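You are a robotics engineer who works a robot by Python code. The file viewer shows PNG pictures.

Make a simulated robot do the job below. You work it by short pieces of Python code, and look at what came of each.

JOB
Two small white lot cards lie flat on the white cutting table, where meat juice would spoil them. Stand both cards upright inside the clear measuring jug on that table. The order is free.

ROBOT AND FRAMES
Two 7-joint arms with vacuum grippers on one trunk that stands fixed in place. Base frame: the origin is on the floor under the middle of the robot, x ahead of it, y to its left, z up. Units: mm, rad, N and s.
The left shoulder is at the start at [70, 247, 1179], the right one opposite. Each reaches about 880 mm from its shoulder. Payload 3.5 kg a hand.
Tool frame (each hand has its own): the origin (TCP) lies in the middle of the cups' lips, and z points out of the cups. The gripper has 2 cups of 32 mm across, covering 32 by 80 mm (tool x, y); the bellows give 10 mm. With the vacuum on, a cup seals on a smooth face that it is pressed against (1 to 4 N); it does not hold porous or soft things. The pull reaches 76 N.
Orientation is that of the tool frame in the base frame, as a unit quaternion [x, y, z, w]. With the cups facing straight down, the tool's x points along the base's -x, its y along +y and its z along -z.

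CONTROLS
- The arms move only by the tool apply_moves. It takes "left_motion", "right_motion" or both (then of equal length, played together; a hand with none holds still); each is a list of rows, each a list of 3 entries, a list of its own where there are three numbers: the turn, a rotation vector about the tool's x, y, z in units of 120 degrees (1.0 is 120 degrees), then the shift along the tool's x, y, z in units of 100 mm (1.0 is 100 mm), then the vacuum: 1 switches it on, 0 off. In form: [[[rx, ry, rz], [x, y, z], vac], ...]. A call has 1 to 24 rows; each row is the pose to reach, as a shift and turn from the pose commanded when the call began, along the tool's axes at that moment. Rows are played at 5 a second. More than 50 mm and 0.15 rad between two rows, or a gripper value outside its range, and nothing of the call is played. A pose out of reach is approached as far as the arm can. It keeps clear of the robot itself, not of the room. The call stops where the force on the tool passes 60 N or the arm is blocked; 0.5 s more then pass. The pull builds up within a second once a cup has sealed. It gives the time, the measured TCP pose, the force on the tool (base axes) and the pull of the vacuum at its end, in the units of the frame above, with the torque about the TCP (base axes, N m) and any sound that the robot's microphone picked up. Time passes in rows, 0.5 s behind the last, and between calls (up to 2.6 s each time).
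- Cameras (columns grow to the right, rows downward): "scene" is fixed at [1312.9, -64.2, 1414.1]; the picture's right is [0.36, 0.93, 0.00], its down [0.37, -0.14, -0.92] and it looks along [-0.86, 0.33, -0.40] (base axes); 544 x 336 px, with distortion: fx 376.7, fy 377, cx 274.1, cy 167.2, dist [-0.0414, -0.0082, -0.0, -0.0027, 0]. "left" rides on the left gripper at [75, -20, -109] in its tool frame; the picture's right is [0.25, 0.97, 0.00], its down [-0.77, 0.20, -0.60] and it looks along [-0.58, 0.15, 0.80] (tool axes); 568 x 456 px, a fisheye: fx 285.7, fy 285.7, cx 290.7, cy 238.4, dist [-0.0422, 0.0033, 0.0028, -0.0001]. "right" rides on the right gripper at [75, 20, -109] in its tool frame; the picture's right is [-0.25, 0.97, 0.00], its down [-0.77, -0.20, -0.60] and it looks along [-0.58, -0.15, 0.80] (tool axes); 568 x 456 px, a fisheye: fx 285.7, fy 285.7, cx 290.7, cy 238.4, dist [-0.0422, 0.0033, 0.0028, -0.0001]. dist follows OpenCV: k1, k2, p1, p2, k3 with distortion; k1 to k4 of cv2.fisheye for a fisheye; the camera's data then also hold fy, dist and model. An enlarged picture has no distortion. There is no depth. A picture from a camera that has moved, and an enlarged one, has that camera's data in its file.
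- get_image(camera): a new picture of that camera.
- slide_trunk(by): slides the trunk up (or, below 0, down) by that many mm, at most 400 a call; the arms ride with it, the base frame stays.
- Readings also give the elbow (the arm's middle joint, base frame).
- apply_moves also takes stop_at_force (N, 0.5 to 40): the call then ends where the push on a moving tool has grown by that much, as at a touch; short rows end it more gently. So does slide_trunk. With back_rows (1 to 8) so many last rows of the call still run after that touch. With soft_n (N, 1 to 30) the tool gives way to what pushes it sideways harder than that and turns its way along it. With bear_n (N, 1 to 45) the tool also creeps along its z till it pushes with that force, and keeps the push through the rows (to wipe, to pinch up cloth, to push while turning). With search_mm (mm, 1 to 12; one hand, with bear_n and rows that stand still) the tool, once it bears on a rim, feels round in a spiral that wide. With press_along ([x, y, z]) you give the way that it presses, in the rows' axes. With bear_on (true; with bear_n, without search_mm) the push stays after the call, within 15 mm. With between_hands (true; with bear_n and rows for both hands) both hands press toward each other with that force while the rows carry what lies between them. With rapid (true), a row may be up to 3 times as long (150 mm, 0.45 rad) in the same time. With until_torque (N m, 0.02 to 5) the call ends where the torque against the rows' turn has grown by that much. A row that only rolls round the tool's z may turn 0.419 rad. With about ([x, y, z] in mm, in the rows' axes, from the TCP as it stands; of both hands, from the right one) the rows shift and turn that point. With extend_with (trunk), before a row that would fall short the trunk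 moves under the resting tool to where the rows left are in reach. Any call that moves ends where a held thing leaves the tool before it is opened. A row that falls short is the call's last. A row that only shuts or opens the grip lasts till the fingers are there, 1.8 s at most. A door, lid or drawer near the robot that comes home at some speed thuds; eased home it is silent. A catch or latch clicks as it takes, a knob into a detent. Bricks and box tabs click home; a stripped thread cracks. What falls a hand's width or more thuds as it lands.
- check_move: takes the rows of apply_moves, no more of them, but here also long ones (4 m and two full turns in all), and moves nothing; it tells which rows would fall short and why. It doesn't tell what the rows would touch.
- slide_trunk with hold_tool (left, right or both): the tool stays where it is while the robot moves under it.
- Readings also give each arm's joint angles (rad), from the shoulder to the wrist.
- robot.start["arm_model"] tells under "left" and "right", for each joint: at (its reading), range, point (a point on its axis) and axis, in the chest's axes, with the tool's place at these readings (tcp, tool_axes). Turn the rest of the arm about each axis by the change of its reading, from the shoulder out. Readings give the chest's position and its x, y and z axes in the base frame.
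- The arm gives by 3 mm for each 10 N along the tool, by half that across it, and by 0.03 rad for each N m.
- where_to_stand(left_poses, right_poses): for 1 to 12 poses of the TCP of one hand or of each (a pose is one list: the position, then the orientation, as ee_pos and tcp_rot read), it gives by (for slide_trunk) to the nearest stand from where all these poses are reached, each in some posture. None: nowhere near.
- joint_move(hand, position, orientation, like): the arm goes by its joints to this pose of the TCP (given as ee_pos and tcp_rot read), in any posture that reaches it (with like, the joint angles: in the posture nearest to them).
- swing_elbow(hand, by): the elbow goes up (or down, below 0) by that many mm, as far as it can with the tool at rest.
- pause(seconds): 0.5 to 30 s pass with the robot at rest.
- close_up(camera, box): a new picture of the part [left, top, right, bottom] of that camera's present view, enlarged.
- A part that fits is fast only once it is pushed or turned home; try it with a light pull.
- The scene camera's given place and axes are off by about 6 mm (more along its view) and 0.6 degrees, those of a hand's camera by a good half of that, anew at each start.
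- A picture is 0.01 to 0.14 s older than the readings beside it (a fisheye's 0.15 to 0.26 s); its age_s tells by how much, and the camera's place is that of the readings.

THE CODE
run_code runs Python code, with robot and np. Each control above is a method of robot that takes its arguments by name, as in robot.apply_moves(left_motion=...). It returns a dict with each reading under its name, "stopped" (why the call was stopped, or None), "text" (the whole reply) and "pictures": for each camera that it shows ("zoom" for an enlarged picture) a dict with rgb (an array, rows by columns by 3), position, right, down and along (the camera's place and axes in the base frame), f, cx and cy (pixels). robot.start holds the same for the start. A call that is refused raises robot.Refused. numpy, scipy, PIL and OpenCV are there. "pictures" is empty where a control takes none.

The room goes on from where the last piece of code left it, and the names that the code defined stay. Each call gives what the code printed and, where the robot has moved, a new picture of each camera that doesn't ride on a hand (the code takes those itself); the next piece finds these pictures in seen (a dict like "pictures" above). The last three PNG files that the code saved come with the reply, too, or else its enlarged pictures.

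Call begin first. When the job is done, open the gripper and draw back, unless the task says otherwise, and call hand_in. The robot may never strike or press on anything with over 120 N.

Request:
begin()

```text
The code runs in /workdir/runs/start0.
time: 0.0
left_ee_pos: [437.6, 426.4, 1241.3]
left_tcp_rot: [0.001, 1.0, 0.0, 0.0]
left_wrist_force: [0.1, -0.3, 0.3]
left_wrist_torque: [0.0, -0.03, 0.02]
left_pull: 0.0
left_joint angles: [2.831, -0.105, -0.826, 1.749, -0.771, -1.138, -0.065]
left_elbow: [198.7, 233.9, 1513.9]
right_ee_pos: [457.9, -12.2, 1325.9]
right_tcp_rot: [0.0, 1.0, 0.0, 0.0]
right_wrist_force: [-0.1, -0.8, -0.3]
right_wrist_torque: [-0.01, 0.0, 0.03]
right_pull: 0.1
right_joint angles: [2.843, -0.166, 0.742, 1.293, 1.009, -1.473, -0.253]
right_elbow: [196.0, -169.7, 1505.4]
trunk travel left (down, up): [-675.0, 165.0]
chest position: [0.6, 0.8, 1178.2]
chest axes: [[1.0, -0.0002, -0.0001], [0.0002, 1.0, -0.0001], [0.0001, 0.0001, 1.0]]
at 0 s; pictures: scene
```

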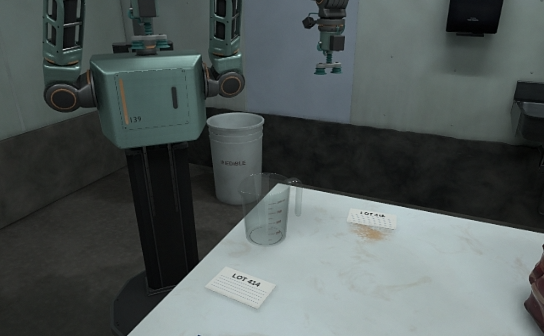

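```python
from PIL import Image
import cv2
print(robot.start.keys())
print(robot.start['arm_model'])
def save(p,name):
    Image.fromarray(np.asarray(p['rgb']).astype(np.uint8)).save(name)
def meta(p): return {k:v for k,v in p.items() if k!='rgb'}
L=robot.get_image(camera='left'); R=robot.get_image(camera='right')
print(L['text'])
pl=L['pictures']['left']; pr=R['pictures']['right']
print(meta(pl),meta(pr))
save(pl,'l.png'); save(pr,'r.png')
z=robot.close_up(camera='scene',box=[190,150,420,330]); save(z['pictures']['zoom'],'z.png'); print(meta(z['pictures']['zoom']))
print(meta(robot.start['pictures']['scene']))
```

```text
dict_keys(['stopped', 'text', 'time', 'left_ee_pos', 'left_tcp_rot', 'left_wrist_force', 'left_wrist_torque', 'left_pull', 'left_joint angles', 'left_elbow', 'right_ee_pos', 'right_tcp_rot', 'right_wrist_force', 'right_wrist_torque', 'right_pull', 'right_joint angles', 'right_elbow', 'trunk travel left (down, up)', 'chest position', 'chest axes', 'pictures', 'arm_model'])
{'left': {'at': [2.83092, -0.10455, -0.82572, 1.74899, -0.77196, -1.13883, -0.0644], 'range': [[-1.15192, 2.96706], [-0.40143, 2.56563], [-2.56563, 2.56563], [0.03491, 2.51327], [-1.46608, 1.46608], [-2.00713, 2.00713], [-3.00197, 3.00197]], 'point': [[69.9, 174.1, 0.1], [69.9, 246.6, 0.1], [102.4, 235.4, 101.6], [199.2, 232.0, 334.2], [367.0, 421.8, 285.7], [437.4, 426.3, 253.2], [437.4, 426.3, 198.2]], 'axis': [[0.0, -1.0, -0.0001], [-0.9522, 0.0, 0.3056], [-0.3039, 0.1045, -0.947], [-0.6782, 0.6743, 0.2921], [0.4177, 0.0268, 0.9082], [0.0642, -0.9979, -0.0001], [-0.0001, -0.0001, 1.0]], 'slides': [False, False, False, False, False, False, False], 'tcp': [437.5, 426.3, 63.2], 'tool_axes': [[-1.0, 0.0002, -0.0001], [0.0002, 1.0, 0.0001], [0.0001, 0.0001, -1.0]]}, 'right': {'at': [2.84244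, -0.16511, 0.74159, 1.29294, 1.0081, -1.47219, -0.25307], 'range': [[-1.15192, 2.96706], [-0.40143, 2.56563], [-2.56563, 2.56563], [0.03491, 2.51327], [-1.46608, 1.46608], [-2.00713, 2.00713], [-3.00197, 3.00197]], 'point': [[69.9, -174.3, 0.1], [69.9, -246.8, 0.1], [101.0, -229.2, 101.1], [194.6, -167.5, 326.8], [383.4, 7.3, 344.3], [458.3, -12.0, 336.7], [458.3, -12.0, 281.7]], 'axis': [[0.0, -1.0, -0.0001], [0.9556, 0.0, -0.2946], [0.2906, 0.1642, 0.9426], [-0.6812, 0.7274, 0.0833], [-0.0951, 0.0249, -0.9952], [-0.2506, -0.9681, -0.0003], [0.0001, 0.0003, -1.0]], 'slides': [False, False, False, False, False, False, False], 'tcp': [458.3, -12.0, 146.7], 'tool_axes': [[-1.0, 0.0002, -0.0001], [0.0002, 1.0, 0.0003], [0.0001, 0.0003, -1.0]]}}
taken
{'position': array([ 362.8,  407.2, 1350.4]), 'right': array([-0.2522,  0.9677, -0.0011]), 'down': array([0.7706, 0.2016, 0.6046]), 'along': array([ 0.5852,  0.1516, -0.7966]), 'f': 285.7, 'cx': 290.7, 'cy': 238.4, 'fy': 285.7, 'dist': array([-0.0422,  0.0033,  0.0028, -0.0001]), 'model': 'fisheye', 'age_s': 0.202} {'position': array([ 383.7,    8.6, 1434.2]), 'right': array([2.527e-01, 9.676e-01, 6.000e-04]), 'down': array([ 0.7713, -0.2018,  0.6035]), 'along': array([ 0.5841, -0.152 , -0.7973]), 'f': 285.7, 'cx': 290.7, 'cy': 238.4, 'fy': 285.7, 'dist': array([-0.0422,  0.0033,  0.0028, -0.0001]), 'model': 'fisheye', 'age_s': 0.218}
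{'position': array([1312.9,  -64.2, 1414.1]), 'right': array([0.3632, 0.9317, 0.    ]), 'down': array([ 0.3698, -0.1441, -0.9179]), 'along': array([-0.8552,  0.3333, -0.3969]), 'f': 685.2, 'cx': 213.5, 'cy': 31.5, 'age_s': 0.083}
{'position': array([1312.9,  -64.2, 1414.1]), 'right': array([0.3632, 0.9317, 0.    ]), 'down': array([ 0.3698, -0.1441, -0.9179]), 'along': array([-0.8552,  0.3333, -0.3969]), 'f': 376.7, 'cx': 274.1, 'cy': 167.2, 'fy': 377.0, 'dist': array([-0.0414, -0.0082, -0.    , -0.0027,  0.    ]), 'model': 'radial', 'age_s': 0.083}
at 0 s; pictures: l.png, r.png, z.png
```

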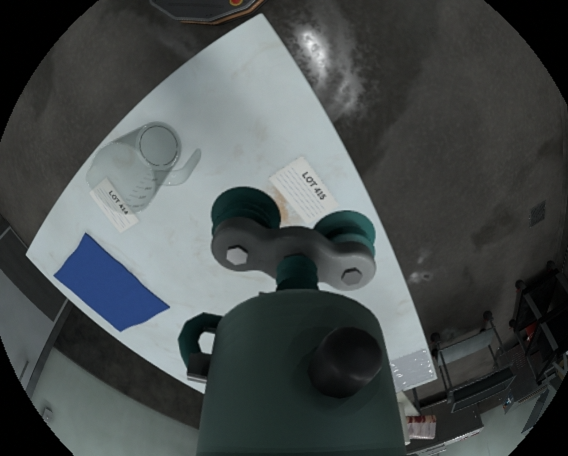

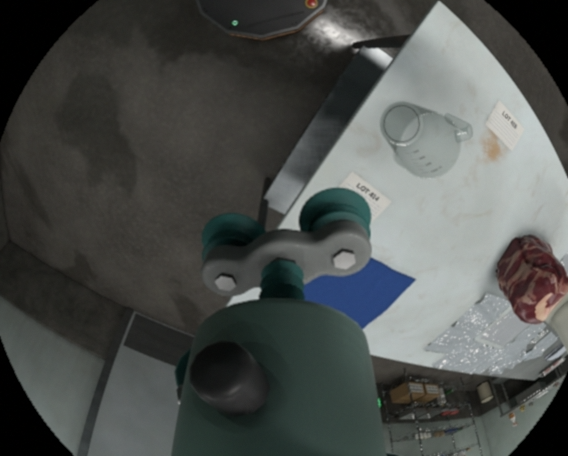

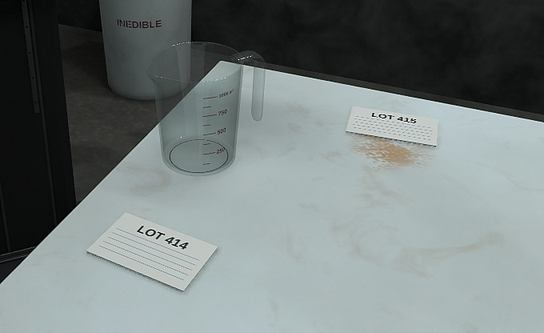

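```python
from scipy.spatial.transform import Rotation as Rot
def zoom(cam,box,name=None):
    p=robot.close_up(camera=cam,box=box)['pictures']['zoom']
    if name: save(p,name)
    return p
def ray(p,u,v):
    x=(u-p['cx'])/p['f']; y=(v-p['cy'])/p.get('fy',p['f'])
    m=p.get('model')
    if m=='fisheye':
        td=np.hypot(x,y); k=p['dist']; t=td
        for i in range(20):
            t=td/(1+k[0]*t**2+k[1]*t**4+k[2]*t**6+k[3]*t**8)
        d=np.array([x/td*np.sin(t),y/td*np.sin(t),np.cos(t)])
    elif m=='radial':
        K=np.array([[p['f'],0,p['cx']],[0,p['fy'],p['cy']],[0,0,1]])
        q=cv2.undistortPoints(np.array([[[u,v]]],float),K,np.array(p['dist']))[0,0]
        d=np.array([q[0],q[1],1])
    else: d=np.array([x,y,1])
    w=d[0]*np.array(p['right'])+d[1]*np.array(p['down'])+d[2]*np.array(p['along'])
    return np.array(p['position'],float),w/np.linalg.norm(w)
def proj(p,P):
    d=np.array(P,float)-p['position']; c=np.array([d@p['right'],d@p['down'],d@p['along']])
    m=p.get('model')
    if m=='fisheye':
        r=np.hypot(c[0],c[1]); t=np.arctan2(r,c[2]); k=p['dist']
        td=t*(1+k[0]*t**2+k[1]*t**4+k[2]*t**6+k[3]*t**8)
        return np.array([p['cx']+p['f']*td*c[0]/r,p['cy']+p['fy']*td*c[1]/r])
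    x,y=c[0]/c[2],c[1]/c[2]
    if m=='radial':
        k1,k2,p1,p2,k3=p['dist']; r2=x*x+y*y; s=1+k1*r2+k2*r2*r2+k3*r2**3
        x,y=x*s+2*p1*x*y+p2*(r2+2*x*x), y*s+p1*(r2+2*y*y)+2*p2*x*y
    return np.array([p['cx']+p['f']*x,p['cy']+p.get('fy',p['f'])*y])
def tri(rs):
    A=np.zeros((3,3));b=np.zeros(3)
    for o,d in rs:
        M=np.eye(3)-np.outer(d,d);A+=M;b+=M@o
    P=np.linalg.solve(A,b)
    return P,[round(float(np.linalg.norm(np.cross(P-o,d))),1) for o,d in rs]
def onz(p,u,v,z):
    o,d=ray(p,u,v); return o+d*(z-o[2])/d[2]
np.set_printoptions(precision=3,suppress=True)
zs=z['pictures']['zoom']
zl=zoom('left',[70,100,230,260],'zl.png')
zr=zoom('right',[330,70,540,240],'zr.png')
zl2=zoom('left',[250,140,370,240],'zl2.png')
for q in (zl,zr,zl2): print(meta(q),q['rgb'].shape)
```

```text
{'position': array([ 362.8,  407.2, 1350.4]), 'right': array([-0.252,  0.968, -0.001]), 'down': array([0.771, 0.202, 0.605]), 'along': array([ 0.585,  0.152, -0.797]), 'f': 597.7, 'cx': 697.4, 'cy': 472.8, 'age_s': 0.202} (568, 568, 3)
{'position': array([ 383.7,    8.6, 1434.2]), 'right': array([0.253, 0.968, 0.001]), 'down': array([ 0.771, -0.202,  0.604]), 'along': array([ 0.584, -0.152, -0.797]), 'f': 382.8, 'cx': -53.2, 'cy': 492.0, 'age_s': 0.218} (568, 568, 3)
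{'position': array([ 362.8,  407.2, 1350.4]), 'right': array([-0.252,  0.968, -0.001]), 'down': array([0.771, 0.202, 0.605]), 'along': array([ 0.585,  0.152, -0.797]), 'f': 1261.5, 'cx': 189.6, 'cy': 515.2, 'age_s': 0.202} (568, 568, 3)
at 0 s; pictures: zl.png, zr.png, zl2.png
```

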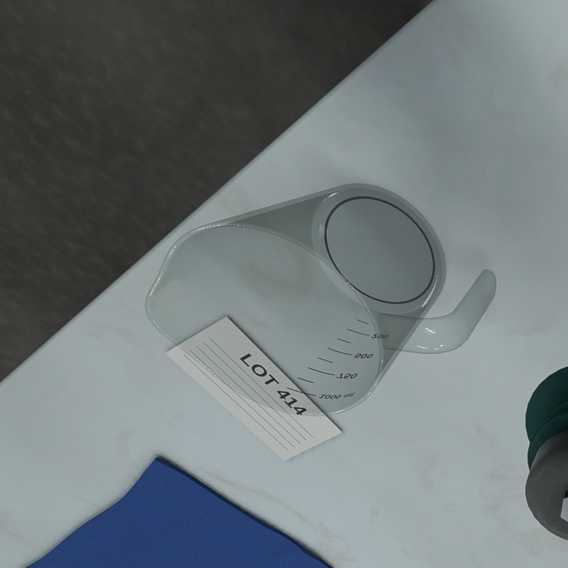

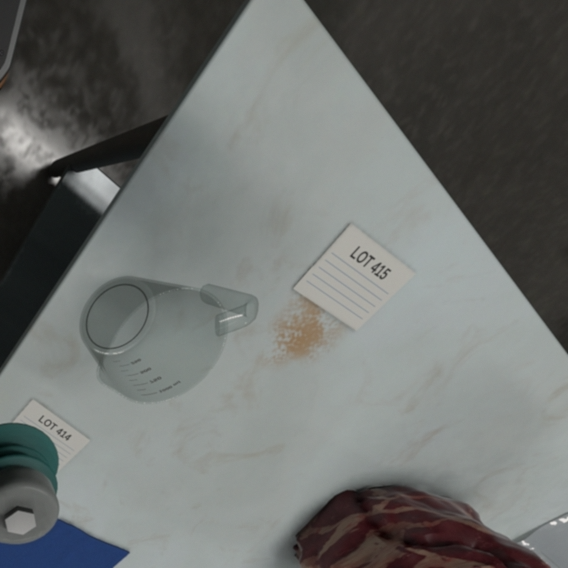

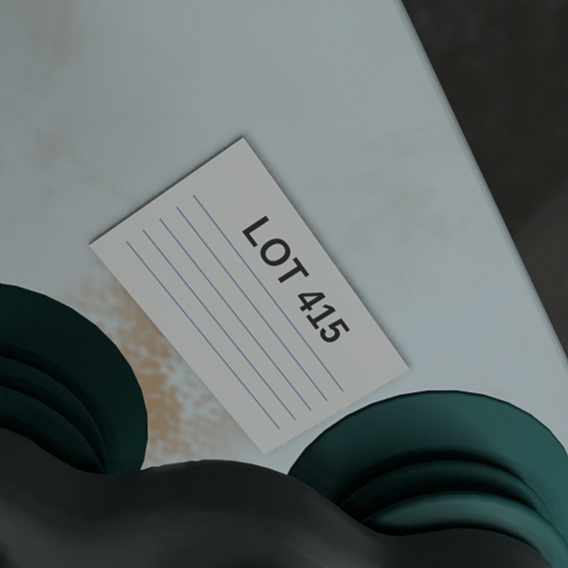

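```python
c415=[tri([ray(zl2,*a),ray(zr,*b),ray(zs,*c)]) for a,b,c in [((244,137),(350,223),(352,106)),((410,369),(415,273),(438,119)),((265,454),(355,330),(437,146)),((89,244),(293,287),(346,130))]]
for c in c415: print(c)
c414=[tri([ray(zl,*a),ray(zs,*c)]+([ray(zr,*b)] if b else [])) for a,b,c in [((227,316),(32,399),(125,212)),((343,432),(90,439),(217,246)),((286,459),None,(184,291)),((166,351),None,(86,250))]]
for c in c414: print(c)
for cs in (c415,c414):
    P=np.array([c[0] for c in cs]); print(P.mean(0),[np.linalg.norm(P[i]-P[(i+1)%4]) for i in range(4)])
print(tri([ray(zl,380,249),ray(zr,117,316),ray(zs,198,156)]))
```

```text
(array([525.106, 470.024, 883.727]), [1.5, 5.2, 4.2])
(array([605.109, 568.33 , 883.267]), [1.5, 4.9, 5.1])
(array([663.667, 521.095, 882.273]), [1.2, 4.9, 5.0])
(array([582.81 , 423.06 , 884.068]), [1.2, 5.3, 4.9])
(array([647.731,  78.877, 883.363]), [3.3, 2.9, 4.7])
(array([742.721, 161.362, 882.958]), [2.6, 2.1, 3.7])
(array([791.084, 106.631, 882.203]), [0.4, 0.4])
(array([694.323,  24.507, 883.182]), [1.2, 1.2])
[594.173 495.627 883.334] [np.float64(126.74730219180424), np.float64(75.2407122742433), np.float64(127.08981912238043), np.float64(74.40103504647254)]
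[718.965  92.844 882.927] [np.float64(125.80587036198679), np.float64(73.04090103111758), np.float64(126.9173137555529), np.float64(71.60300010275624)]
(array([560.674, 204.053, 879.638]), [1.6, 3.8, 2.7])
at 0 s; pictures: none, as the robot has not moved
```

```python
zj=zoom('scene',[225,160,325,255],'zj.png')
zg=zoom('scene',[285,0,375,85],'zg.png')
zg2=zoom('scene',[100,0,200,70],'zg2.png')
for q in (zj,zg,zg2): print(meta(q),q['rgb'].shape)
```

```text
{'position': array([1312.9,  -64.2, 1414.1]), 'right': array([0.363, 0.932, 0.   ]), 'down': array([ 0.37 , -0.144, -0.918]), 'along': array([-0.855,  0.333, -0.397]), 'f': 1315.9, 'cx': 268.3, 'cy': 25.2, 'age_s': 0.083} (333, 544, 3)
{'position': array([1312.9,  -64.2, 1414.1]), 'right': array([0.363, 0.932, 0.   ]), 'down': array([ 0.37 , -0.144, -0.918]), 'along': array([-0.855,  0.333, -0.397]), 'f': 1440.7, 'cx': 54.8, 'cy': 647.6, 'age_s': 0.083} (333, 544, 3)
{'position': array([1312.9,  -64.2, 1414.1]), 'right': array([0.363, 0.932, 0.   ]), 'down': array([ 0.37 , -0.144, -0.918]), 'along': array([-0.855,  0.333, -0.397]), 'f': 1731.9, 'cx': 848.5, 'cy': 780.9, 'age_s': 0.083} (333, 544, 3)
at 0 s; pictures: zj.png, zg.png, zg2.png
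```

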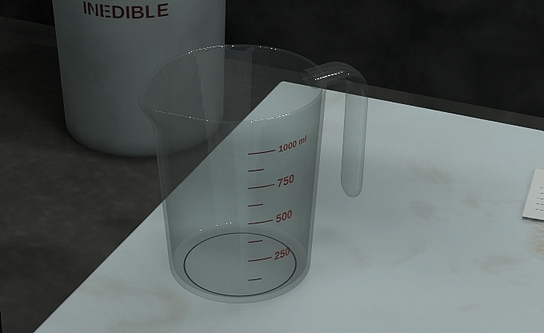

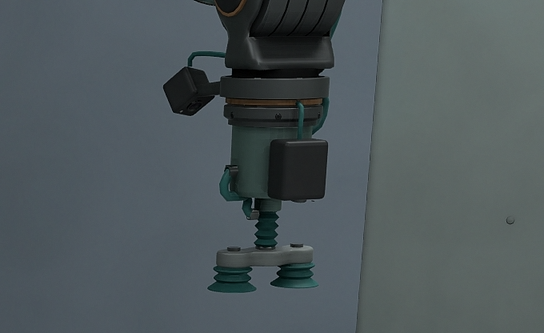

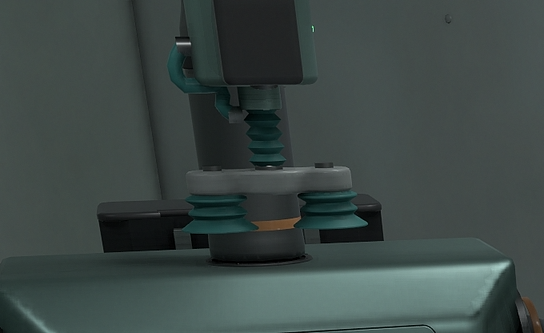

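```python
from scipy.optimize import least_squares
def fitcirc(obs,x0,fixz=None):
    def res(x):
        r=[]
        z=x[2] if fixz is None else fixz
        for p,pts in obs:
            for u,v in pts:
                P=onz(p,u,v,z); r.append(np.hypot(P[0]-x[0],P[1]-x[1])-x[3])
        return np.array(r)
    s=least_squares(res,x0); return s.x,s.fun
rimobs=[(zj,[(200,50),(230,45),(270,48),(300,58),(320,76),(322,90),(290,111),(250,120),(210,121),(175,115),(165,66)]),
        (zl,[(190,230),(230,224),(270,233),(310,251),(350,284),(375,322),(383,365),(370,396),(340,411),(172,247)])]
print(fitcirc(rimobs,[560,204,1040,57]))
ring=[(zj,[(183,262),(296,265),(240,233),(240,296)]),(zl,[(325,232),(360,197),(434,265),(398,303)]),(zr,[(125,284),(148,305),(108,348),(86,326)])]
print(fitcirc(ring,[560,204,885,40]))
for o in ring: print(fitcirc([o],[560,204,885,40],886))
base=[(zj,[(169,265),(310,268),(240,303),(200,295),(285,293)])]
print(fitcirc(base,[560,204,885,40],882))
for zz in (1020,1030,1040,1050):
    print(zz,[fitcirc([o],[560,204,1040,57],zz)[0] for o in rimobs])
```

```text
(array([ 561.31 ,  206.851, 1027.302,   58.324]), array([ 0.288,  2.165,  0.645, -1.317, -2.111, -0.806, -3.024, -1.79 ,
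        1.246,  4.442, -1.63 , -0.424, -0.908, -1.38 , -0.189,  0.982,
        1.651,  2.   ,  1.92 , -0.33 , -1.43 ]))
(array([562.754, 204.096, 882.887,  40.266]), array([-1.261,  1.977,  1.783, -2.057, -3.41 , -1.046,  2.594,  0.419,
        0.52 , -5.161,  0.028,  5.614]))
(array([ 565.957,  204.815, 1952.645,   40.094]), array([ 0.253,  0.259, -0.254, -0.258]))
(array([561.259, 208.456, 885.   ,  39.581]), array([-0.019,  0.02 , -0.017,  0.017]))
(array([559.921, 197.444, 885.494,  39.92 ]), array([-0.15 ,  0.142, -0.133,  0.141]))
(array([557.377, 208.595, 901.481,  50.996]), array([ 0.293, -0.17 ,  0.666, -0.809,  0.019]))
1020 [array([ 546.404,  210.355, 1040.   ,   59.495]), array([ 566.026,  203.983, 1039.982,   59.42 ])]
1030 [array([ 565.854,  203.388, -160.012,   57.985]), array([ 559.875,  210.133, 1030.81 ,   57.621])]
1040 [array([ 585.303,  196.422, 1039.866,   56.476]), array([ 553.724,  216.284, 1002.089,   55.823])]
1050 [array([ 604.752,  189.455, 1039.854,   54.966]), array([ 547.573,  222.435, 1036.5  ,   54.024])]
at 0 s; pictures: none, as the robot has not moved
```

```python
state=dict(robot.start)
vac={'left':0,'right':0}
def upd(r):
    for k,v in r.items():
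        if k not in('pictures',): state[k]=v
    return r
def pose(h): return np.array(state[h+'_ee_pos'],float),Rot.from_quat(state[h+'_tcp_rot'])
def Rdown(yaw): return Rot.from_euler('z',yaw,degrees=True)*Rot.from_quat([0,1,0,0])
def Rins(yaw,a):
    a=np.radians(a); zt=np.array([np.cos(a),0,-np.sin(a)]); yt=np.array([-np.sin(a),0,-np.cos(a)])
    return Rot.from_euler('z',yaw,degrees=True)*Rot.from_matrix(np.array([np.cross(yt,zt),yt,zt]).T)
def rows_to(h,P,Q,step=30,rstep=0.1,v=None,n=None,hold=0):
    p0,r0=pose(h); d=r0.inv().apply(np.array(P,float)-p0); rv=(r0.inv()*Q).as_rotvec()
    if n is None: n=int(max(1,np.ceil(np.linalg.norm(d)/step),np.ceil(np.linalg.norm(rv)/rstep)))
    v=vac[h] if v is None else v
    rows=[[list(map(float,rv*i/n/np.radians(120))),list(map(float,d*i/n/100)),v] for i in range(1,n+1)]
    return rows+[rows[-1]]*hold
def show(h,r=None):
    p,q=pose(h)
    print(h,'t',state['time'],'pos',p,'z_t',q.apply([0,0,1]),'y_t',q.apply([0,1,0]),'F',state[h+'_wrist_force'],'pull',state[h+'_pull'],'elbow',state[h+'_elbow'],'q',state[h+'_joint angles'],'stopped',state['stopped'])
def move(h,P,Q=None,step=30,rstep=0.1,quiet=False,**kw):
    if Q is None: Q=pose(h)[1]
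    while True:
        rows=rows_to(h,P,Q,step,rstep)
        last=len(rows)<=24
        r=upd(robot.apply_moves(**{h+'_motion':rows[:24]},**kw))
        if last or r['stopped']: break
        if 'short' in r['text']: print(r['text']); break
    if not quiet: show(h)
    extra=[l for l in r['text'].split('\n') if not l.startswith(('left_','right_','time','trunk travel','chest'))]
    if extra and not quiet: print(extra)
    return r
def check(h,P,Q):
    print(robot.check_move(**{h+'_motion':rows_to(h,P,Q,n=12)})['text'])
def PP(P,Q): return [float(x) for x in P]+[float(x) for x in Q.as_quat()]
poses=[PP([550,442,883],Rdown(-39)),PP([666,48,883],Rdown(-49)),PP([585,205,1040],Rins(0,10)),PP([585,205,1200],Rins(0,10))]
print(robot.where_to_stand(left_poses=poses)['text'])
for p in poses: check('left',p[:3],Rot.from_quat(p[3:]))
for uv in [(0,283),(158,123),(221,61),(544,112)]: print(onz(zs,*uv,882))
```

```text
by: 0.0
every row is in reach
every row is in reach
every row is in reach
left hand would fall short: row 12 (row 12: the arm would meet the robot's body; short by 16.0 mm and 0.122 rad; another posture of the arm reaches the last pose; with extend_with the robot looks for a place from which the rows are in reach)
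[709.141 -71.377 882.   ]
[457.363 180.19  882.   ]
[294.462 347.043 882.   ]
[641.824 743.079 882.   ]
at 0 s; pictures: scene
```

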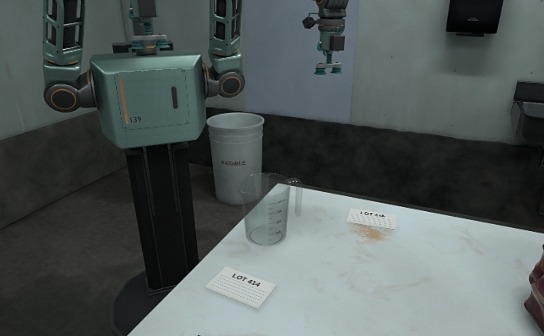

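```python
move('right',[460,-200,1300],Rdown(0))
move('left',[520,410,1060],Rdown(-39))
def snap(cam,name=None):
    p=robot.get_image(camera=cam)['pictures'][cam]
    if name: save(p,name)
    return p
robot.pause(seconds=0.5)
p=snap('left','l.png')
def zoom_at(cam,P,half,name=None):
    p=snap(cam); u,v=proj(p,P)
    H,W=p['rgb'].shape[:2]
    box=[int(max(0,u-half)),int(max(0,v-half)),int(min(W,u+half)),int(min(H,v+half))]
    q=zoom(cam,box,name)
    if cam!='scene': q['tcp']=pose(cam)
    return q
A1=zoom_at('left',[594,496,883],85,'a1.png')
```

```text
right t 2.0 pos [ 460.9 -199.  1300.1] z_t [ 0.  0. -1.] y_t [0. 1. 0.] F [-0.1, -0.3, 0.0] pull 0.0 elbow [166.1, -286.1, 1523.2] q [2.946, 0.155, 0.501, 1.632, 0.96, -1.293, -0.468] stopped None
["right joints allow a turn about the tool's z of: [3.665, -2.443]"]
left t 4.0 pos [ 519.7  407.4 1059.3] z_t [ 0.001 -0.004 -1.   ] y_t [ 0.629  0.777 -0.003] F [-0.3, -0.1, 0.1] pull 0.1 elbow [326.6, 227.1, 1427.1] q [2.395, -0.113, -0.784, 1.737, -0.792, -0.707, -0.681] stopped None
["left joints allow a turn about the tool's z of: [2.443, -4.189]"]
at 5 s; pictures: scene, l.png, a1.png
```

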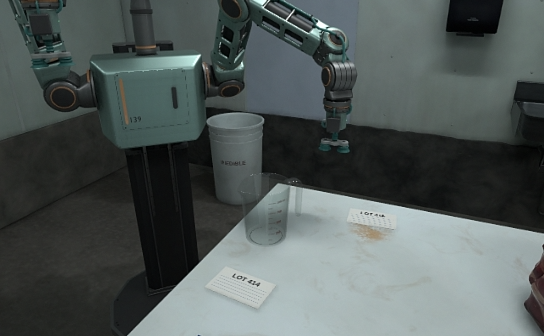

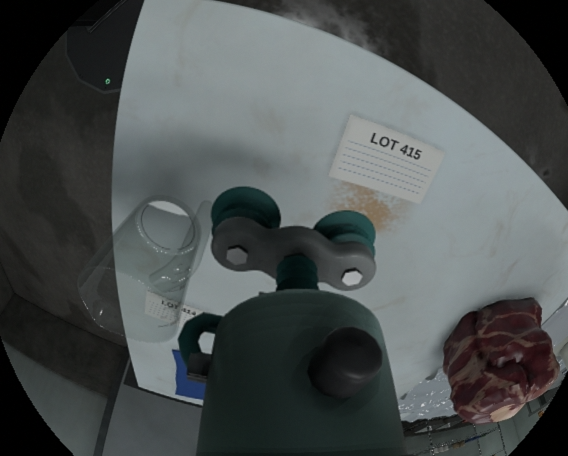

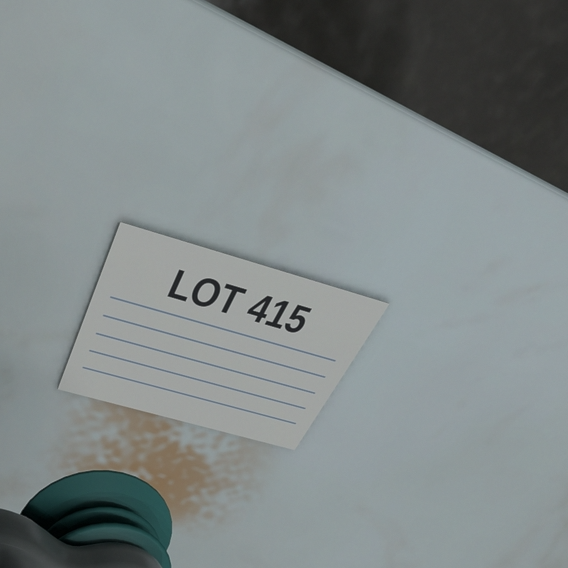

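```python
move('left',[605,475,985],Rdown(-39)); upd(robot.pause(seconds=0.5)); show('left')
A2=zoom_at('left',[594,496,883],115,'a2.png')
move('left',[625,515,1000],Rdown(40)); upd(robot.pause(seconds=0.5))
A3=zoom_at('left',[594,496,883],115,'a3.png')
move('left',[575,530,1000],Rdown(120)); upd(robot.pause(seconds=0.5))
A4=zoom_at('left',[594,496,883],115,'a4.png')
```

```text
left t 6.1 pos [606.1 476.9 983.9] z_t [-0.001  0.004 -1.   ] y_t [0.628 0.778 0.003] F [-0.3, 0.6, -0.1] pull 0.1 elbow [380.2, 320.3, 1339.0] q [2.117, 0.148, -0.677, 1.253, -0.737, -0.791, -0.609] stopped None
["left joints allow a turn about the tool's z of: [2.793, -4.887]"]
left t 6.6 pos [606.4 477.2 983.6] z_t [ 0.001  0.004 -1.   ] y_t [0.628 0.778 0.004] F [-0.9, 0.0, -0.3] pull 0.0 elbow [381.7, 317.6, 1337.3] q [2.117, 0.148, -0.677, 1.255, -0.737, -0.789, -0.609] stopped None
left t 9.9 pos [ 624.6  514.9 1003.5] z_t [-0.005  0.002 -1.   ] y_t [-0.647  0.762  0.005] F [0.5, -0.9, 1.3] pull 0.1 elbow [363.2, 373.6, 1342.6] q [2.171, 0.337, -0.37, 1.124, -0.229, -1.005, 0.417] stopped None
["left joints allow a turn about the tool's z of: [4.363, -3.84]"]
left t 13.5 pos [574.7 530.3 999.9] z_t [ 0.002 -0.008 -1.   ] y_t [-0.866 -0.5    0.002] F [-0.5, -0.5, 0.2] pull 0.0 elbow [319.7, 411.7, 1370.9] q [2.321, 0.466, -0.194, 1.339, 0.243, -0.883, 1.428] stopped None
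["left joints allow a turn about the tool's z of: [5.411, -2.269]"]
at 14 s; pictures: scene, a2.png, a3.png, a4.png
```

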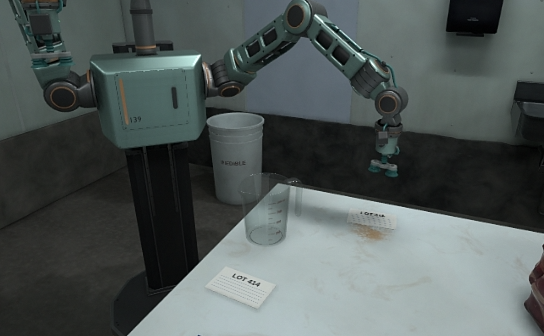

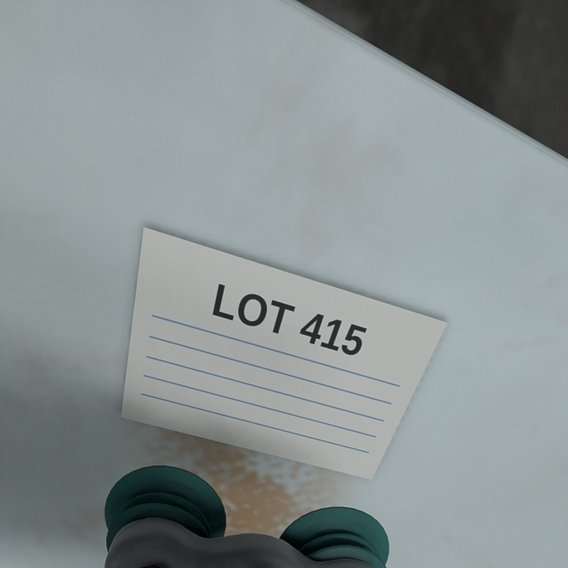

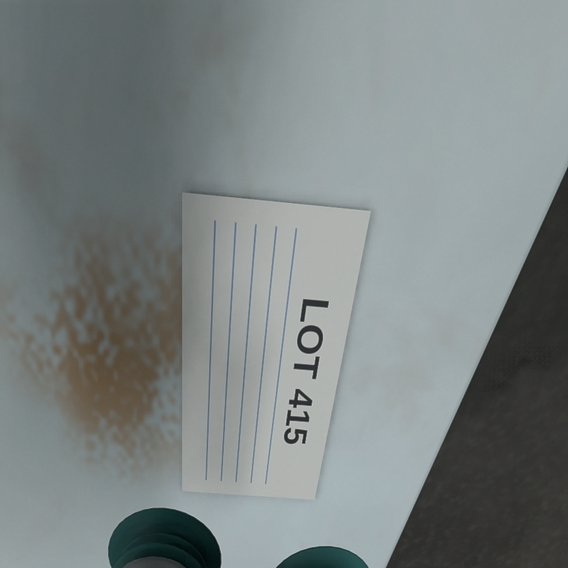

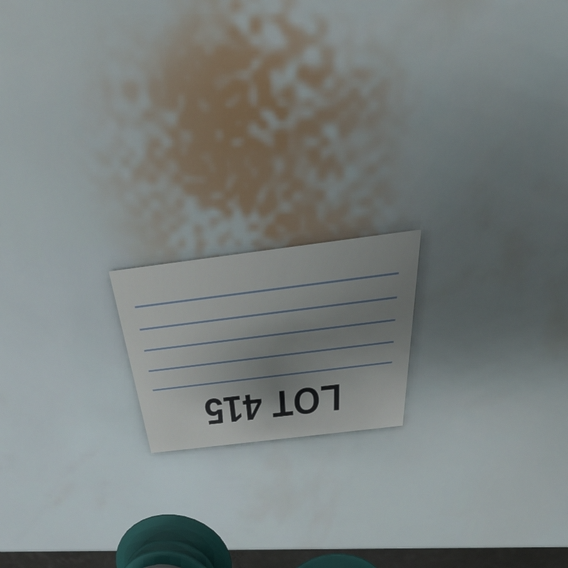

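```python
def corr(p,x):
    M=np.array([p['right'],p['down'],p['along']]).T
    q=dict(p); q['position']=np.array(p['position'])+M@x[:3]
    M2=M@Rot.from_rotvec(x[3:6]).as_matrix()
    q['right'],q['down'],q['along']=M2.T
    return q
obs415=[(zl2,[(244,137),(410,369),(265,454),(89,244)]),(A1,[(120,222),(389,303),(294,449),(58,389)]),(A2,[(144,227),(447,322),(372,479),(121,417)]),(A3,[(370,210),(316,499),(181,491),(183,193)]),(A4,[(403,425),(151,453),(109,271),(421,230)])]
def cardpts(c):
    x,y,z,a,Lg,W=c; e=np.array([np.cos(a),np.sin(a),0]); n=np.array([-np.sin(a),np.cos(a),0]); C=np.array([x,y,z])
    return [C-e*Lg/2+n*W/2,C+e*Lg/2+n*W/2,C+e*Lg/2-n*W/2,C-e*Lg/2-n*W/2]
def res(x):
    r=[]
    for p,pts in obs415:
        q=corr(p,x[:6])
        for P,uv in zip(cardpts(x[6:]),pts): r+=list(proj(q,P)-uv)
    r+=list(x[:3]/3)+list(x[3:6]/0.006)
    return np.array(r)
s=least_squares(res,np.r_[np.zeros(6),594,496,883,0.89,127,76],x_scale=[1,1,1,.01,.01,.01,1,1,1,.01,1,1])
print(s.x,np.degrees(s.x[9])); print(s.fun)
calL=s.x[:6]; C415=s.x[6:]
```

```text
[ -4.797   0.213   0.334   0.003   0.004   0.014 598.114 494.838 876.764
   0.875 127.078  75.883] 50.12583822277949
[ 0.301 -0.708  0.581 -0.966  0.221  0.075  0.731  0.858  0.357  1.266
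 -1.692  0.856 -0.479  0.477 -0.211  0.814  0.276 -0.566  0.742 -0.028
 -0.038 -0.485  0.117  0.046  0.963  0.078 -1.418  0.087  1.263 -0.139
 -0.253 -1.831 -0.819 -0.074 -0.082  0.213 -0.787  0.709 -0.433 -0.342
 -1.599  0.071  0.111  0.452  0.608  2.287]
at 14 s; pictures: none, as the robot has not moved
```

```python
move('left',[575,500,1110],Rdown(0))
move('left',[636,225,1110],Rdown(0)); upd(robot.pause(seconds=0.5))
J1=zoom_at('left',[561,205,1000],115,'j1.png')
move('left',[700,130,1110],Rdown(-49)); upd(robot.pause(seconds=0.5))
J2=zoom_at('left',[561,205,980],115,'j2.png')
B1=zoom_at('left',[719,93,880],75,'b1.png')
```

```text
left t 18.7 pos [ 575.2  499.1 1110.2] z_t [ 0.004  0.002 -1.   ] y_t [0.006 1.    0.002] F [-1.1, 0.2, 0.2] pull 0.1 elbow [314.6, 338.5, 1423.0] q [2.431, 0.213, -0.579, 1.332, -0.466, -1.052, -0.168] stopped None
["left joints allow a turn about the tool's z of: [3.491, -4.363]"]
left t 21.2 pos [ 635.7  225.5 1109.1] z_t [ 0.002  0.004 -1.   ] y_t [-0.006  1.     0.004] F [-0.6, -0.6, 0.4] pull 0.1 elbow [330.7, 217.0, 1424.8] q [2.417, -0.094, -0.134, 1.332, -0.33, -1.072, 0.26] stopped None
["left joints allow a turn about the tool's z of: [4.014, -3.84]"]
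left t 24.0 pos [ 701.   129.1 1109. ] z_t [-0.01   0.002 -1.   ] y_t [ 0.754  0.657 -0.006] F [-0.2, -0.7, -0.1] pull 0.0 elbow [383.4, 195.5, 1340.2] q [2.133, -0.147, -0.054, 0.771, -0.557, -1.332, -0.215] stopped None
["left joints allow a turn about the tool's z of: [3.316, -4.712]"]
at 24 s; pictures: scene, j1.png, j2.png, b1.png
```

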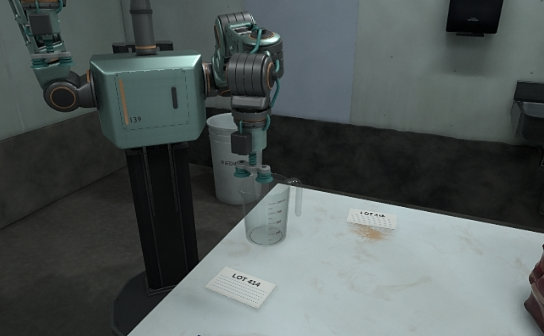

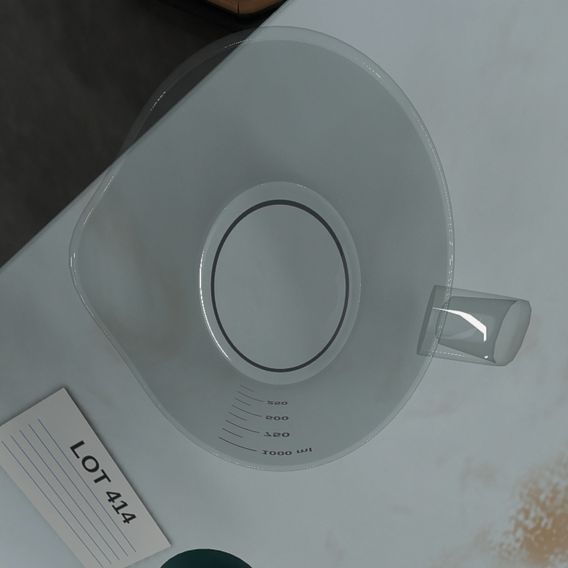

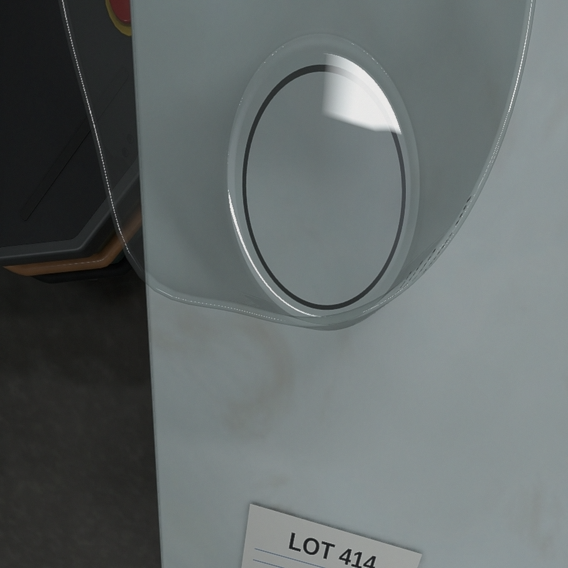

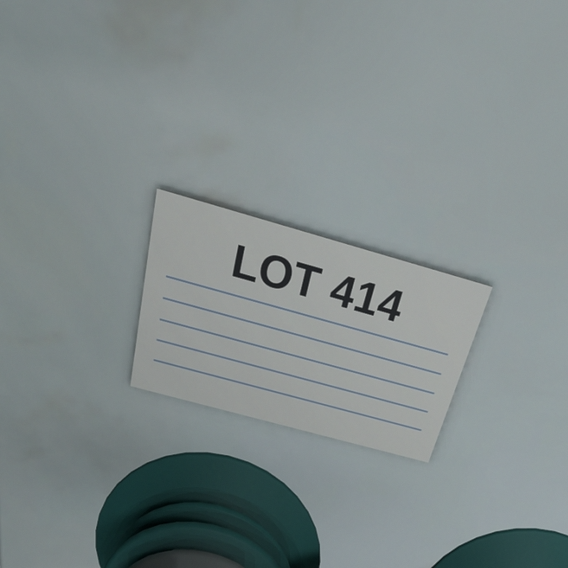

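```python
cJ1,cJ2,cB1,czl=[corr(p,calL) for p in (J1,J2,B1,zl)]
o414=[(cB1,[(157,188),(493,287),(429,462),(131,386)]),(czl,[(227,316),(343,432),(286,459),(166,351)])]
def r2(c):
    r=[]
    for p,pts in o414:
        for P,uv in zip(cardpts(c),pts): r+=list(proj(p,P)-uv)
    r+=list(proj(cJ1,cardpts(c)[0])-(64,387))+list(proj(cJ1,cardpts(c)[1])-(171,546))
    return np.array(r)
s=least_squares(r2,[719,93,880,0.71,127,76]); print(s.x,np.degrees(s.x[3]),s.fun); C414=s.x
ringo=[(cJ1,[(280,202),(347,285),(280,370),(213,287)]),(cJ2,[(325,67),(404,190),(325,307),(244,190)]),(czl,[(325,232),(360,197),(434,265),(398,303)])]
print('ring',fitcirc(ringo,[560,204,885,40]))
rimo=[(cJ1,[(280,27),(340,40),(400,88),(440,170),(453,250),(425,378),(380,437),(290,471),(220,459),(165,412),(170,74)]),(cJ2,[(534,10),(514,110),(475,205),(420,274),(85,100),(62,10)]),(czl,[(230,223),(270,231),(310,250),(351,283),(376,321),(385,365),(372,398),(340,413)])]
print('rim',fitcirc(rimo,[560,204,1025,58]))
print('floor',fitcirc([(cJ1,[(280,182),(361,285),(280,384),(200,287)])],[560,204,880,48],880))
for uv in [(69,262),(530,325),(452,290),(440,363)]: print(onz(cJ1,*uv,1022))
```

```text
[724.327  88.788 869.906   0.694 129.413  76.709] 39.761777671078015 [-2.731  1.071 -2.815 -0.075 -2.234 -0.761 -3.138 -0.48   3.138  2.091
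  3.836  2.547  2.3    4.105  1.998  3.906  1.714  1.14   2.125  0.825]
ring (array([564.113, 203.784, 872.484,  40.489]), array([-0.208, -0.652,  0.011,  0.196,  0.353,  2.6  ,  0.208, -2.254,
        1.146,  1.521, -1.341, -1.58 ]))
rim (array([ 565.189,  202.821, 1016.962,   59.914]), array([ 0.495,  0.455,  0.128, -0.961, -0.933,  0.28 ,  1.196, -0.206,
        0.649, -0.718,  1.007,  1.491,  1.5  ,  1.024, -0.398, -0.796,
       -1.242,  1.475,  0.414, -0.3  , -0.243, -0.782, -0.792, -0.343,
       -2.4  ]))
floor (array([564.329, 203.637, 880.   ,  47.324]), array([ 0.046, -0.043,  0.04 , -0.043]))
[ 573.002  132.255 1022.   ]
[ 549.879  289.762 1022.   ]
[ 547.826  258.109 1022.   ]
[ 568.672  263.914 1022.   ]
at 24 s; pictures: none, as the robot has not moved
```

```python
cam_of={}
cardobs=[('L',0,p,pts) for p,pts in obs415]+[('R',0,zr,[(350,223),(415,273),(355,330),(293,287)]),('S',0,zs,[(352,106),(438,119),(437,146),(346,130)]),
 ('L',1,B1,[(157,188),(493,287),(429,462),(131,386)]),('L',1,zl,[(227,316),(343,432),(286,459),(166,351)]),('L',1,J1,[(64,387),(171,546),None,None]),('L',1,J2,[(250,503),(422,553),None,None]),
 ('R',1,zr,[(32,399),(90,439),None,None]),('S',1,zs,[(125,212),(217,246),(184,291),(86,250)])]
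ringobs=[('L',J1,ringo[0][1]),('L',J2,ringo[1][1]),('L',zl,ringo[2][1]),('S',zj,ring[0][1]),('R',zr,ring[2][1])]
rimobs2=[('L',J1,rimo[0][1]),('L',J2,rimo[1][1]),('L',zl,rimo[2][1]),('S',zj,[(200,50),(230,45),(270,48),(300,58),(320,76),(290,111),(250,120),(165,66)])]
def unpack(x):
    return dict(L=x[0:6],R=x[6:12],S=x[12:18]),x[18],x[19:21],[x[21:24],x[24:27]],x[27:34]
def resall(x,zprior=None):
    cal,zt,LW,cs,j=unpack(x); r=[]
    for c,i,p,pts in cardobs:
        q=corr(p,cal[c])
        for P,uv in zip(cardpts([cs[i][0],cs[i][1],zt,cs[i][2],*LW]),pts):
            if uv: r+=list(proj(q,P)-uv)
    for c,p,pts in ringobs:
        q=corr(p,cal[c])
        for uv in pts:
            P=onz(q,*uv,zt+j[2]); r.append((np.hypot(P[0]-j[0],P[1]-j[1])-j[3])/0.8)
    for c,p,pts in rimobs2:
        q=corr(p,cal[c])
        for uv in pts:
            P=onz(q,*uv,zt+j[4]); r.append((np.hypot(P[0]-j[0],P[1]-j[1])-j[5])/1.2)
    for c,sp,sr in (('L',2.5,.005),('R',2.5,.005),('S',5,.008)): r+=list(cal[c][:3]/sp)+list(cal[c][3:]/sr)
    r.append(j[6])
    if zprior is not None: r.append((zt-zprior)/0.3)
    return np.array(r)
x0=np.r_[np.zeros(18),880,127,76,598,495,.875,722,90,.7,564,204,2,40,145,59,0]
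s=least_squares(resall,x0,x_scale='jac'); xall=s.x
print(unpack(xall)); print(np.sqrt(np.mean(s.fun**2)),np.abs(s.fun).max())
```

```text
({'L': array([-3.434,  2.059, -1.944,  0.001,  0.003,  0.002]), 'R': array([ 2.828, -0.573,  1.891, -0.001, -0.001,  0.007]), 'S': array([ 5.163,  8.119, -2.316,  0.002, -0.006,  0.005])}, np.float64(879.747699293536), array([126.875,  75.753]), [array([598.128, 495.139,   0.885]), array([723.617,  90.559,   0.705])], array([565.661, 203.087,  -1.676,  40.321, 142.908,  58.989,   0.   ]))
0.8598919310444174 3.022009254980844
at 24 s; pictures: none, as the robot has not moved
```

```python
cal,zt,LW,cs,jug=unpack(xall)
def pickpose(c,tilt,h,inset=20):
    e=np.array([np.cos(c[2]),np.sin(c[2]),0]); cup=np.array([c[0],c[1],zt+h])-e*(63.5-inset)
    Q=Rdown(np.degrees(c[2])-90)*Rot.from_euler('x',tilt,degrees=True)
    return cup-Q.apply([0,24,0]),Q
P,Q=pickpose(cs[0],4,20); print(P,Q.apply([0,24,0]))
move('left',[600,400,1110],Rdown(-39))
move('left',[P[0],P[1],960],Q)
move('left',P,Q,step=15); upd(robot.pause(seconds=0.5)); show('left')
p=snap('left','l.png')
zs2=zoom_at('scene',P,45,'s.png')
A5=zoom_at('left',[590,480,880],135,'a5.png')
```

```text
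[555.418 442.945 901.422] [15.162 18.529 -1.674]
left t 27.0 pos [ 602.5  400.1 1108.7] z_t [ 0.008  0.004 -1.   ] y_t [0.636 0.771 0.008] F [-1.0, -0.6, -0.1] pull 0.2 elbow [335.1, 270.9, 1419.3] q [2.372, 0.017, -0.621, 1.344, -0.782, -0.969, -0.485] stopped None
["left joints allow a turn about the tool's z of: [2.793, -4.712]"]
left t 28.8 pos [552.7 443.5 961. ] z_t [-0.049 -0.055 -0.997] y_t [ 0.633  0.771 -0.073] F [-0.4, 0.1, 0.5] pull 0.0 elbow [378.6, 289.8, 1355.3] q [2.155, 0.072, -0.695, 1.506, -0.745, -0.684, -0.682] stopped None
["left joints allow a turn about the tool's z of: [2.618, -4.712]"]
left t 30.2 pos [554.6 444.1 900.4] z_t [-0.045 -0.061 -0.997] y_t [ 0.627  0.776 -0.075] F [0.8, 0.6, 0.0] pull 0.0 elbow [396.7, 299.8, 1316.9] q [2.037, 0.094, -0.654, 1.477, -0.705, -0.585, -0.686] stopped None
["left joints allow a turn about the tool's z of: [2.618, -4.712]"]
left t 30.7 pos [554.9 444.2 900.3] z_t [-0.042 -0.057 -0.997] y_t [ 0.627  0.776 -0.071] F [0.4, -1.5, 0.1] pull 0.0 elbow [396.7, 299.8, 1316.9] q [2.037, 0.094, -0.654, 1.477, -0.705, -0.585, -0.686] stopped None
at 31 s; pictures: scene, l.png, s.png, a5.png
```

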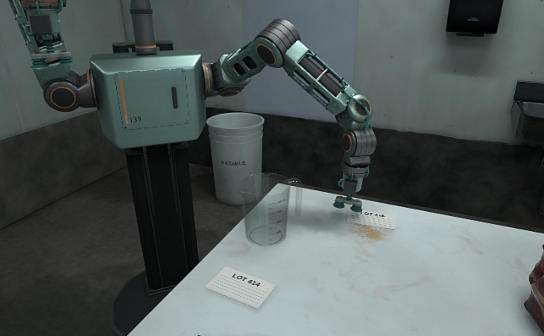

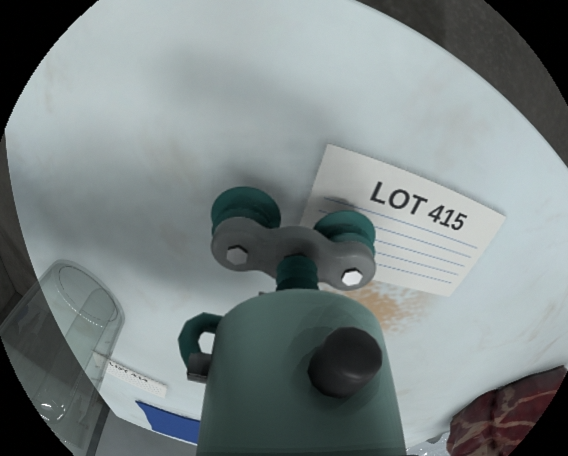

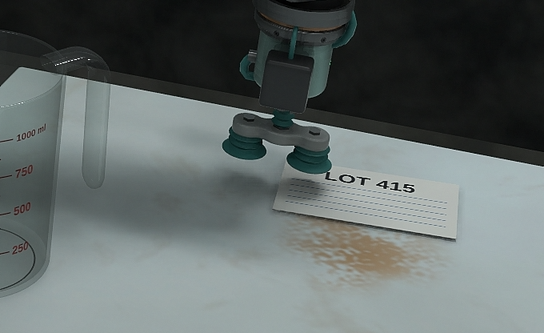

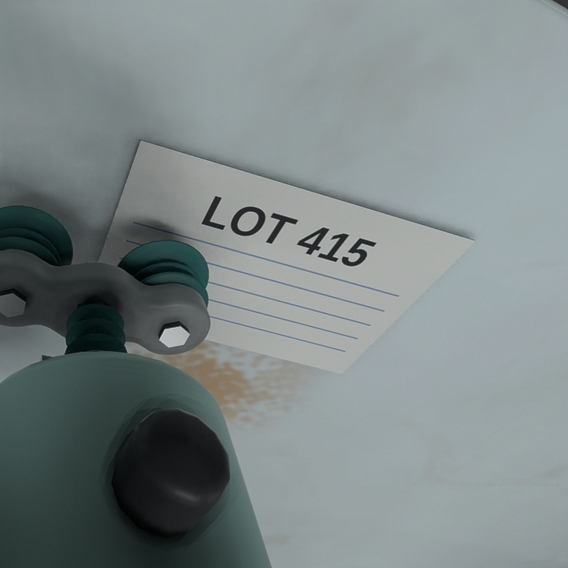

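```python
q=corr(A5,cal['L'])
print([proj(q,P_) for P_ in cardpts([cs[0][0],cs[0][1],zt,cs[0][2],*LW])])
print([onz(q,*uv,zt) for uv in [(140,140),(475,240),(339,374)]], cardpts([cs[0][0],cs[0][1],zt,cs[0][2],*LW]))
p0,r0=pose('left')
print('cup lip',[proj(q,p0+r0.apply([16*np.cos(t),24+16*np.sin(t),0])) for t in np.radians([-60,0,60,90])])
P,Q=pickpose(cs[0],4,-5)
r=move('left',P,Q,step=2,stop_at_force=2.5)
upd(robot.pause(seconds=0.6)); show('left')
zs2=zoom_at('scene',P,30,'s.png')
A6=zoom_at('left',[570,460,880],110,'a5.png')
```

```text
[array([143.394, 143.439]), array([480.161, 243.636]), array([344.867, 376.367]), array([ 83.92 , 311.395])]
[array([527.169, 469.384, 879.748]), array([606.704, 566.498, 879.748]), array([665.064, 517.932, 879.748])] [array([528.641, 470.031, 879.748]), array([608.989, 568.221, 879.748]), array([667.616, 520.248, 879.748]), array([587.268, 422.057, 879.748])]
cup lip [array([135.806, 252.287]), array([184.565, 241.243]), array([213.113, 269.535]), array([208.744, 288.645])]
left t 33.6 pos [558.8 440.5 877.3] z_t [-0.044 -0.058 -0.997] y_t [ 0.633  0.771 -0.073] F [0.1, 0.3, -0.5] pull 0.0 elbow [402.7, 300.2, 1300.6] q [1.988, 0.101, -0.635, 1.45, -0.691, -0.559, -0.688] stopped None
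["left joints allow a turn about the tool's z of: [2.618, -4.712]"]
left t 34.2 pos [558.7 440.6 877.4] z_t [-0.042 -0.057 -0.997] y_t [ 0.633  0.771 -0.071] F [0.0, 0.8, 0.3] pull 0.1 elbow [402.7, 300.2, 1300.6] q [1.988, 0.101, -0.635, 1.45, -0.691, -0.559, -0.688] stopped None
at 34 s; pictures: scene, s.png, a5.png
```

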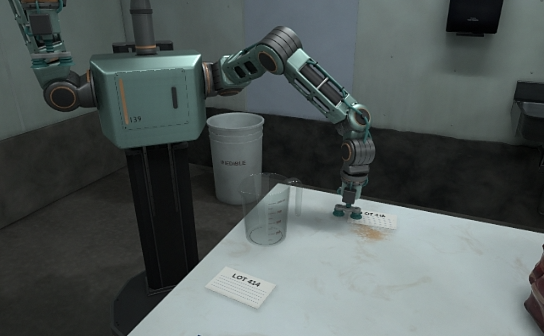

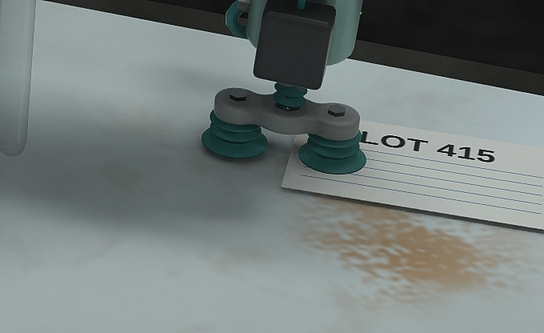

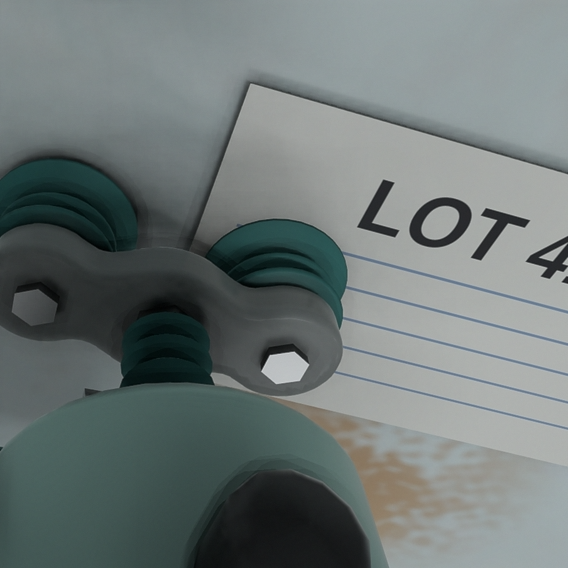

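```python
def rel(h,d,v=None,n=None,step=2,hold=0,**kw):
    p0,r0=pose(h); dd=r0.inv().apply(np.array(d,float))
    if n is None: n=int(max(1,np.ceil(np.linalg.norm(d)/step)))
    v=vac[h] if v is None else v; vac[h]=v
    rows=[[[0,0,0],list(map(float,dd*i/n/100)),v] for i in range(1,n+1)]
    rows+=[rows[-1]]*hold
    r=upd(robot.apply_moves(**{h+'_motion':rows},**kw)); show(h)
    extra=[l for l in r['text'].split('\n') if not l.startswith(('left','right','time','trunk travel','chest'))]
    if extra: print(extra)
    return r
r=rel('left',[0,0,-9],step=0.75,stop_at_force=2.0)
r=upd(robot.pause(seconds=1)); print(r['text'])
zs2=zoom_at('scene',P,30,'s.png')
A7=zoom_at('left',[570,460,880],110,'a5.png')
```

```text
left t 36.4 pos [556.1 439.9 873.3] z_t [-0.042 -0.057 -0.997] y_t [ 0.633  0.771 -0.071] F [-0.7, 0.1, 2.3] pull 0.1 elbow [404.0, 303.0, 1299.6] q [1.981, 0.101, -0.634, 1.452, -0.689, -0.55, -0.689] stopped stopped in row 8 (left hand): the force on the tool changed by as much as was asked; the commanded pose now lies on the row's line, as far along as the tool got
["stopped in row 8 (left hand): the force on the tool changed by as much as was asked; the commanded pose now lies on the row's line, as far along as the tool got"]
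time: 37.4
left_ee_pos: [556.1, 439.9, 873.3]
left_tcp_rot: [0.337, 0.941, -0.034, -0.01]
left_wrist_force: [0.5, -0.2, 1.4]
left_mean force: [0.31, 0.11, 2.14]
left_wrist_torque: [0.01, 0.0, 0.05]
left_pull: 0.2
left_joint angles: [1.981, 0.101, -0.634, 1.452, -0.689, -0.55, -0.689]
left_elbow: [404.0, 303.0, 1299.6]
right_ee_pos: [460.2, -201.2, 1301.6]
right_tcp_rot: [0.0, 1.0, 0.0, 0.0]
right_wrist_force: [0.7, 0.2, 0.6]
right_mean force: [-0.05, -0.31, -0.15]
right_wrist_torque: [0.01, 0.01, -0.01]
right_pull: 0.0
right_joint angles: [2.946, 0.154, 0.501, 1.632, 0.96, -1.293, -0.468]
right_elbow: [164.9, -287.6, 1520.7]
trunk travel left (down, up): [-675.0, 165.0]
chest position: [-0.4, 0.9, 1179.3]
chest axes: [[1.0, 0.0, 0.0], [0.0, 1.0, 0.0001], [0.0, -0.0001, 1.0]]
at 37 s; pictures: scene, s.png, a5.png
```

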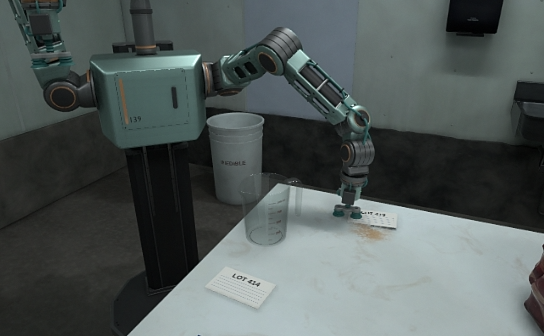

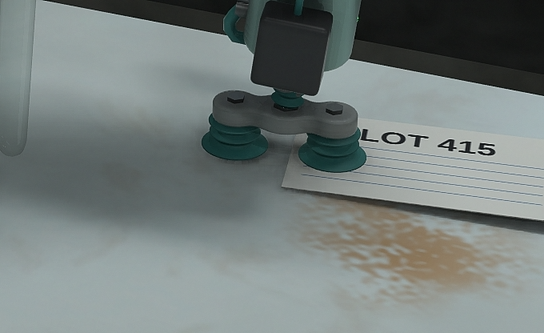

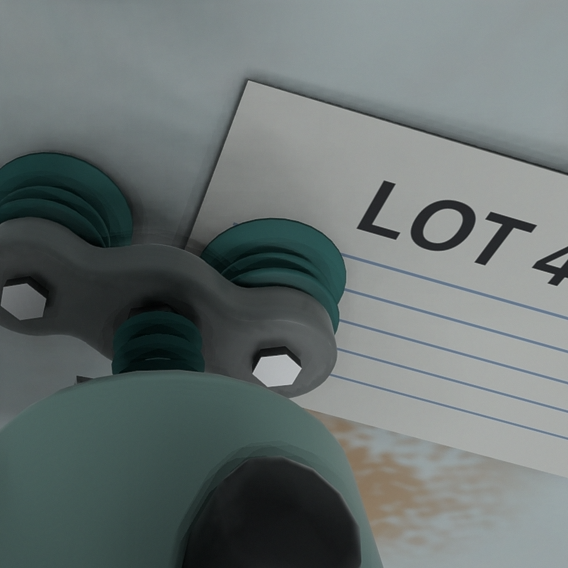

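```python
r=rel('left',[0,0,0],v=1,n=6)
r=upd(robot.pause(seconds=1)); print(r['left_mean force'],r['left_pull'],r['left_wrist_torque'])
zs2=zoom_at('scene',P,30,'s.png')
A8=zoom_at('left',[570,460,880],110,'a5.png')
```

```text
left t 39.1 pos [556.3 440.1 873.5] z_t [-0.041 -0.055 -0.998] y_t [ 0.633  0.771 -0.069] F [0.0, 0.4, 0.2] pull 37.7 elbow [404.0, 303.0, 1299.6] q [1.983, 0.099, -0.635, 1.456, -0.688, -0.546, -0.691] stopped None
[0.42, 0.75, 1.54] 37.7 [0.11, -0.08, 0.0]
at 40 s; pictures: scene, s.png, a5.png
```

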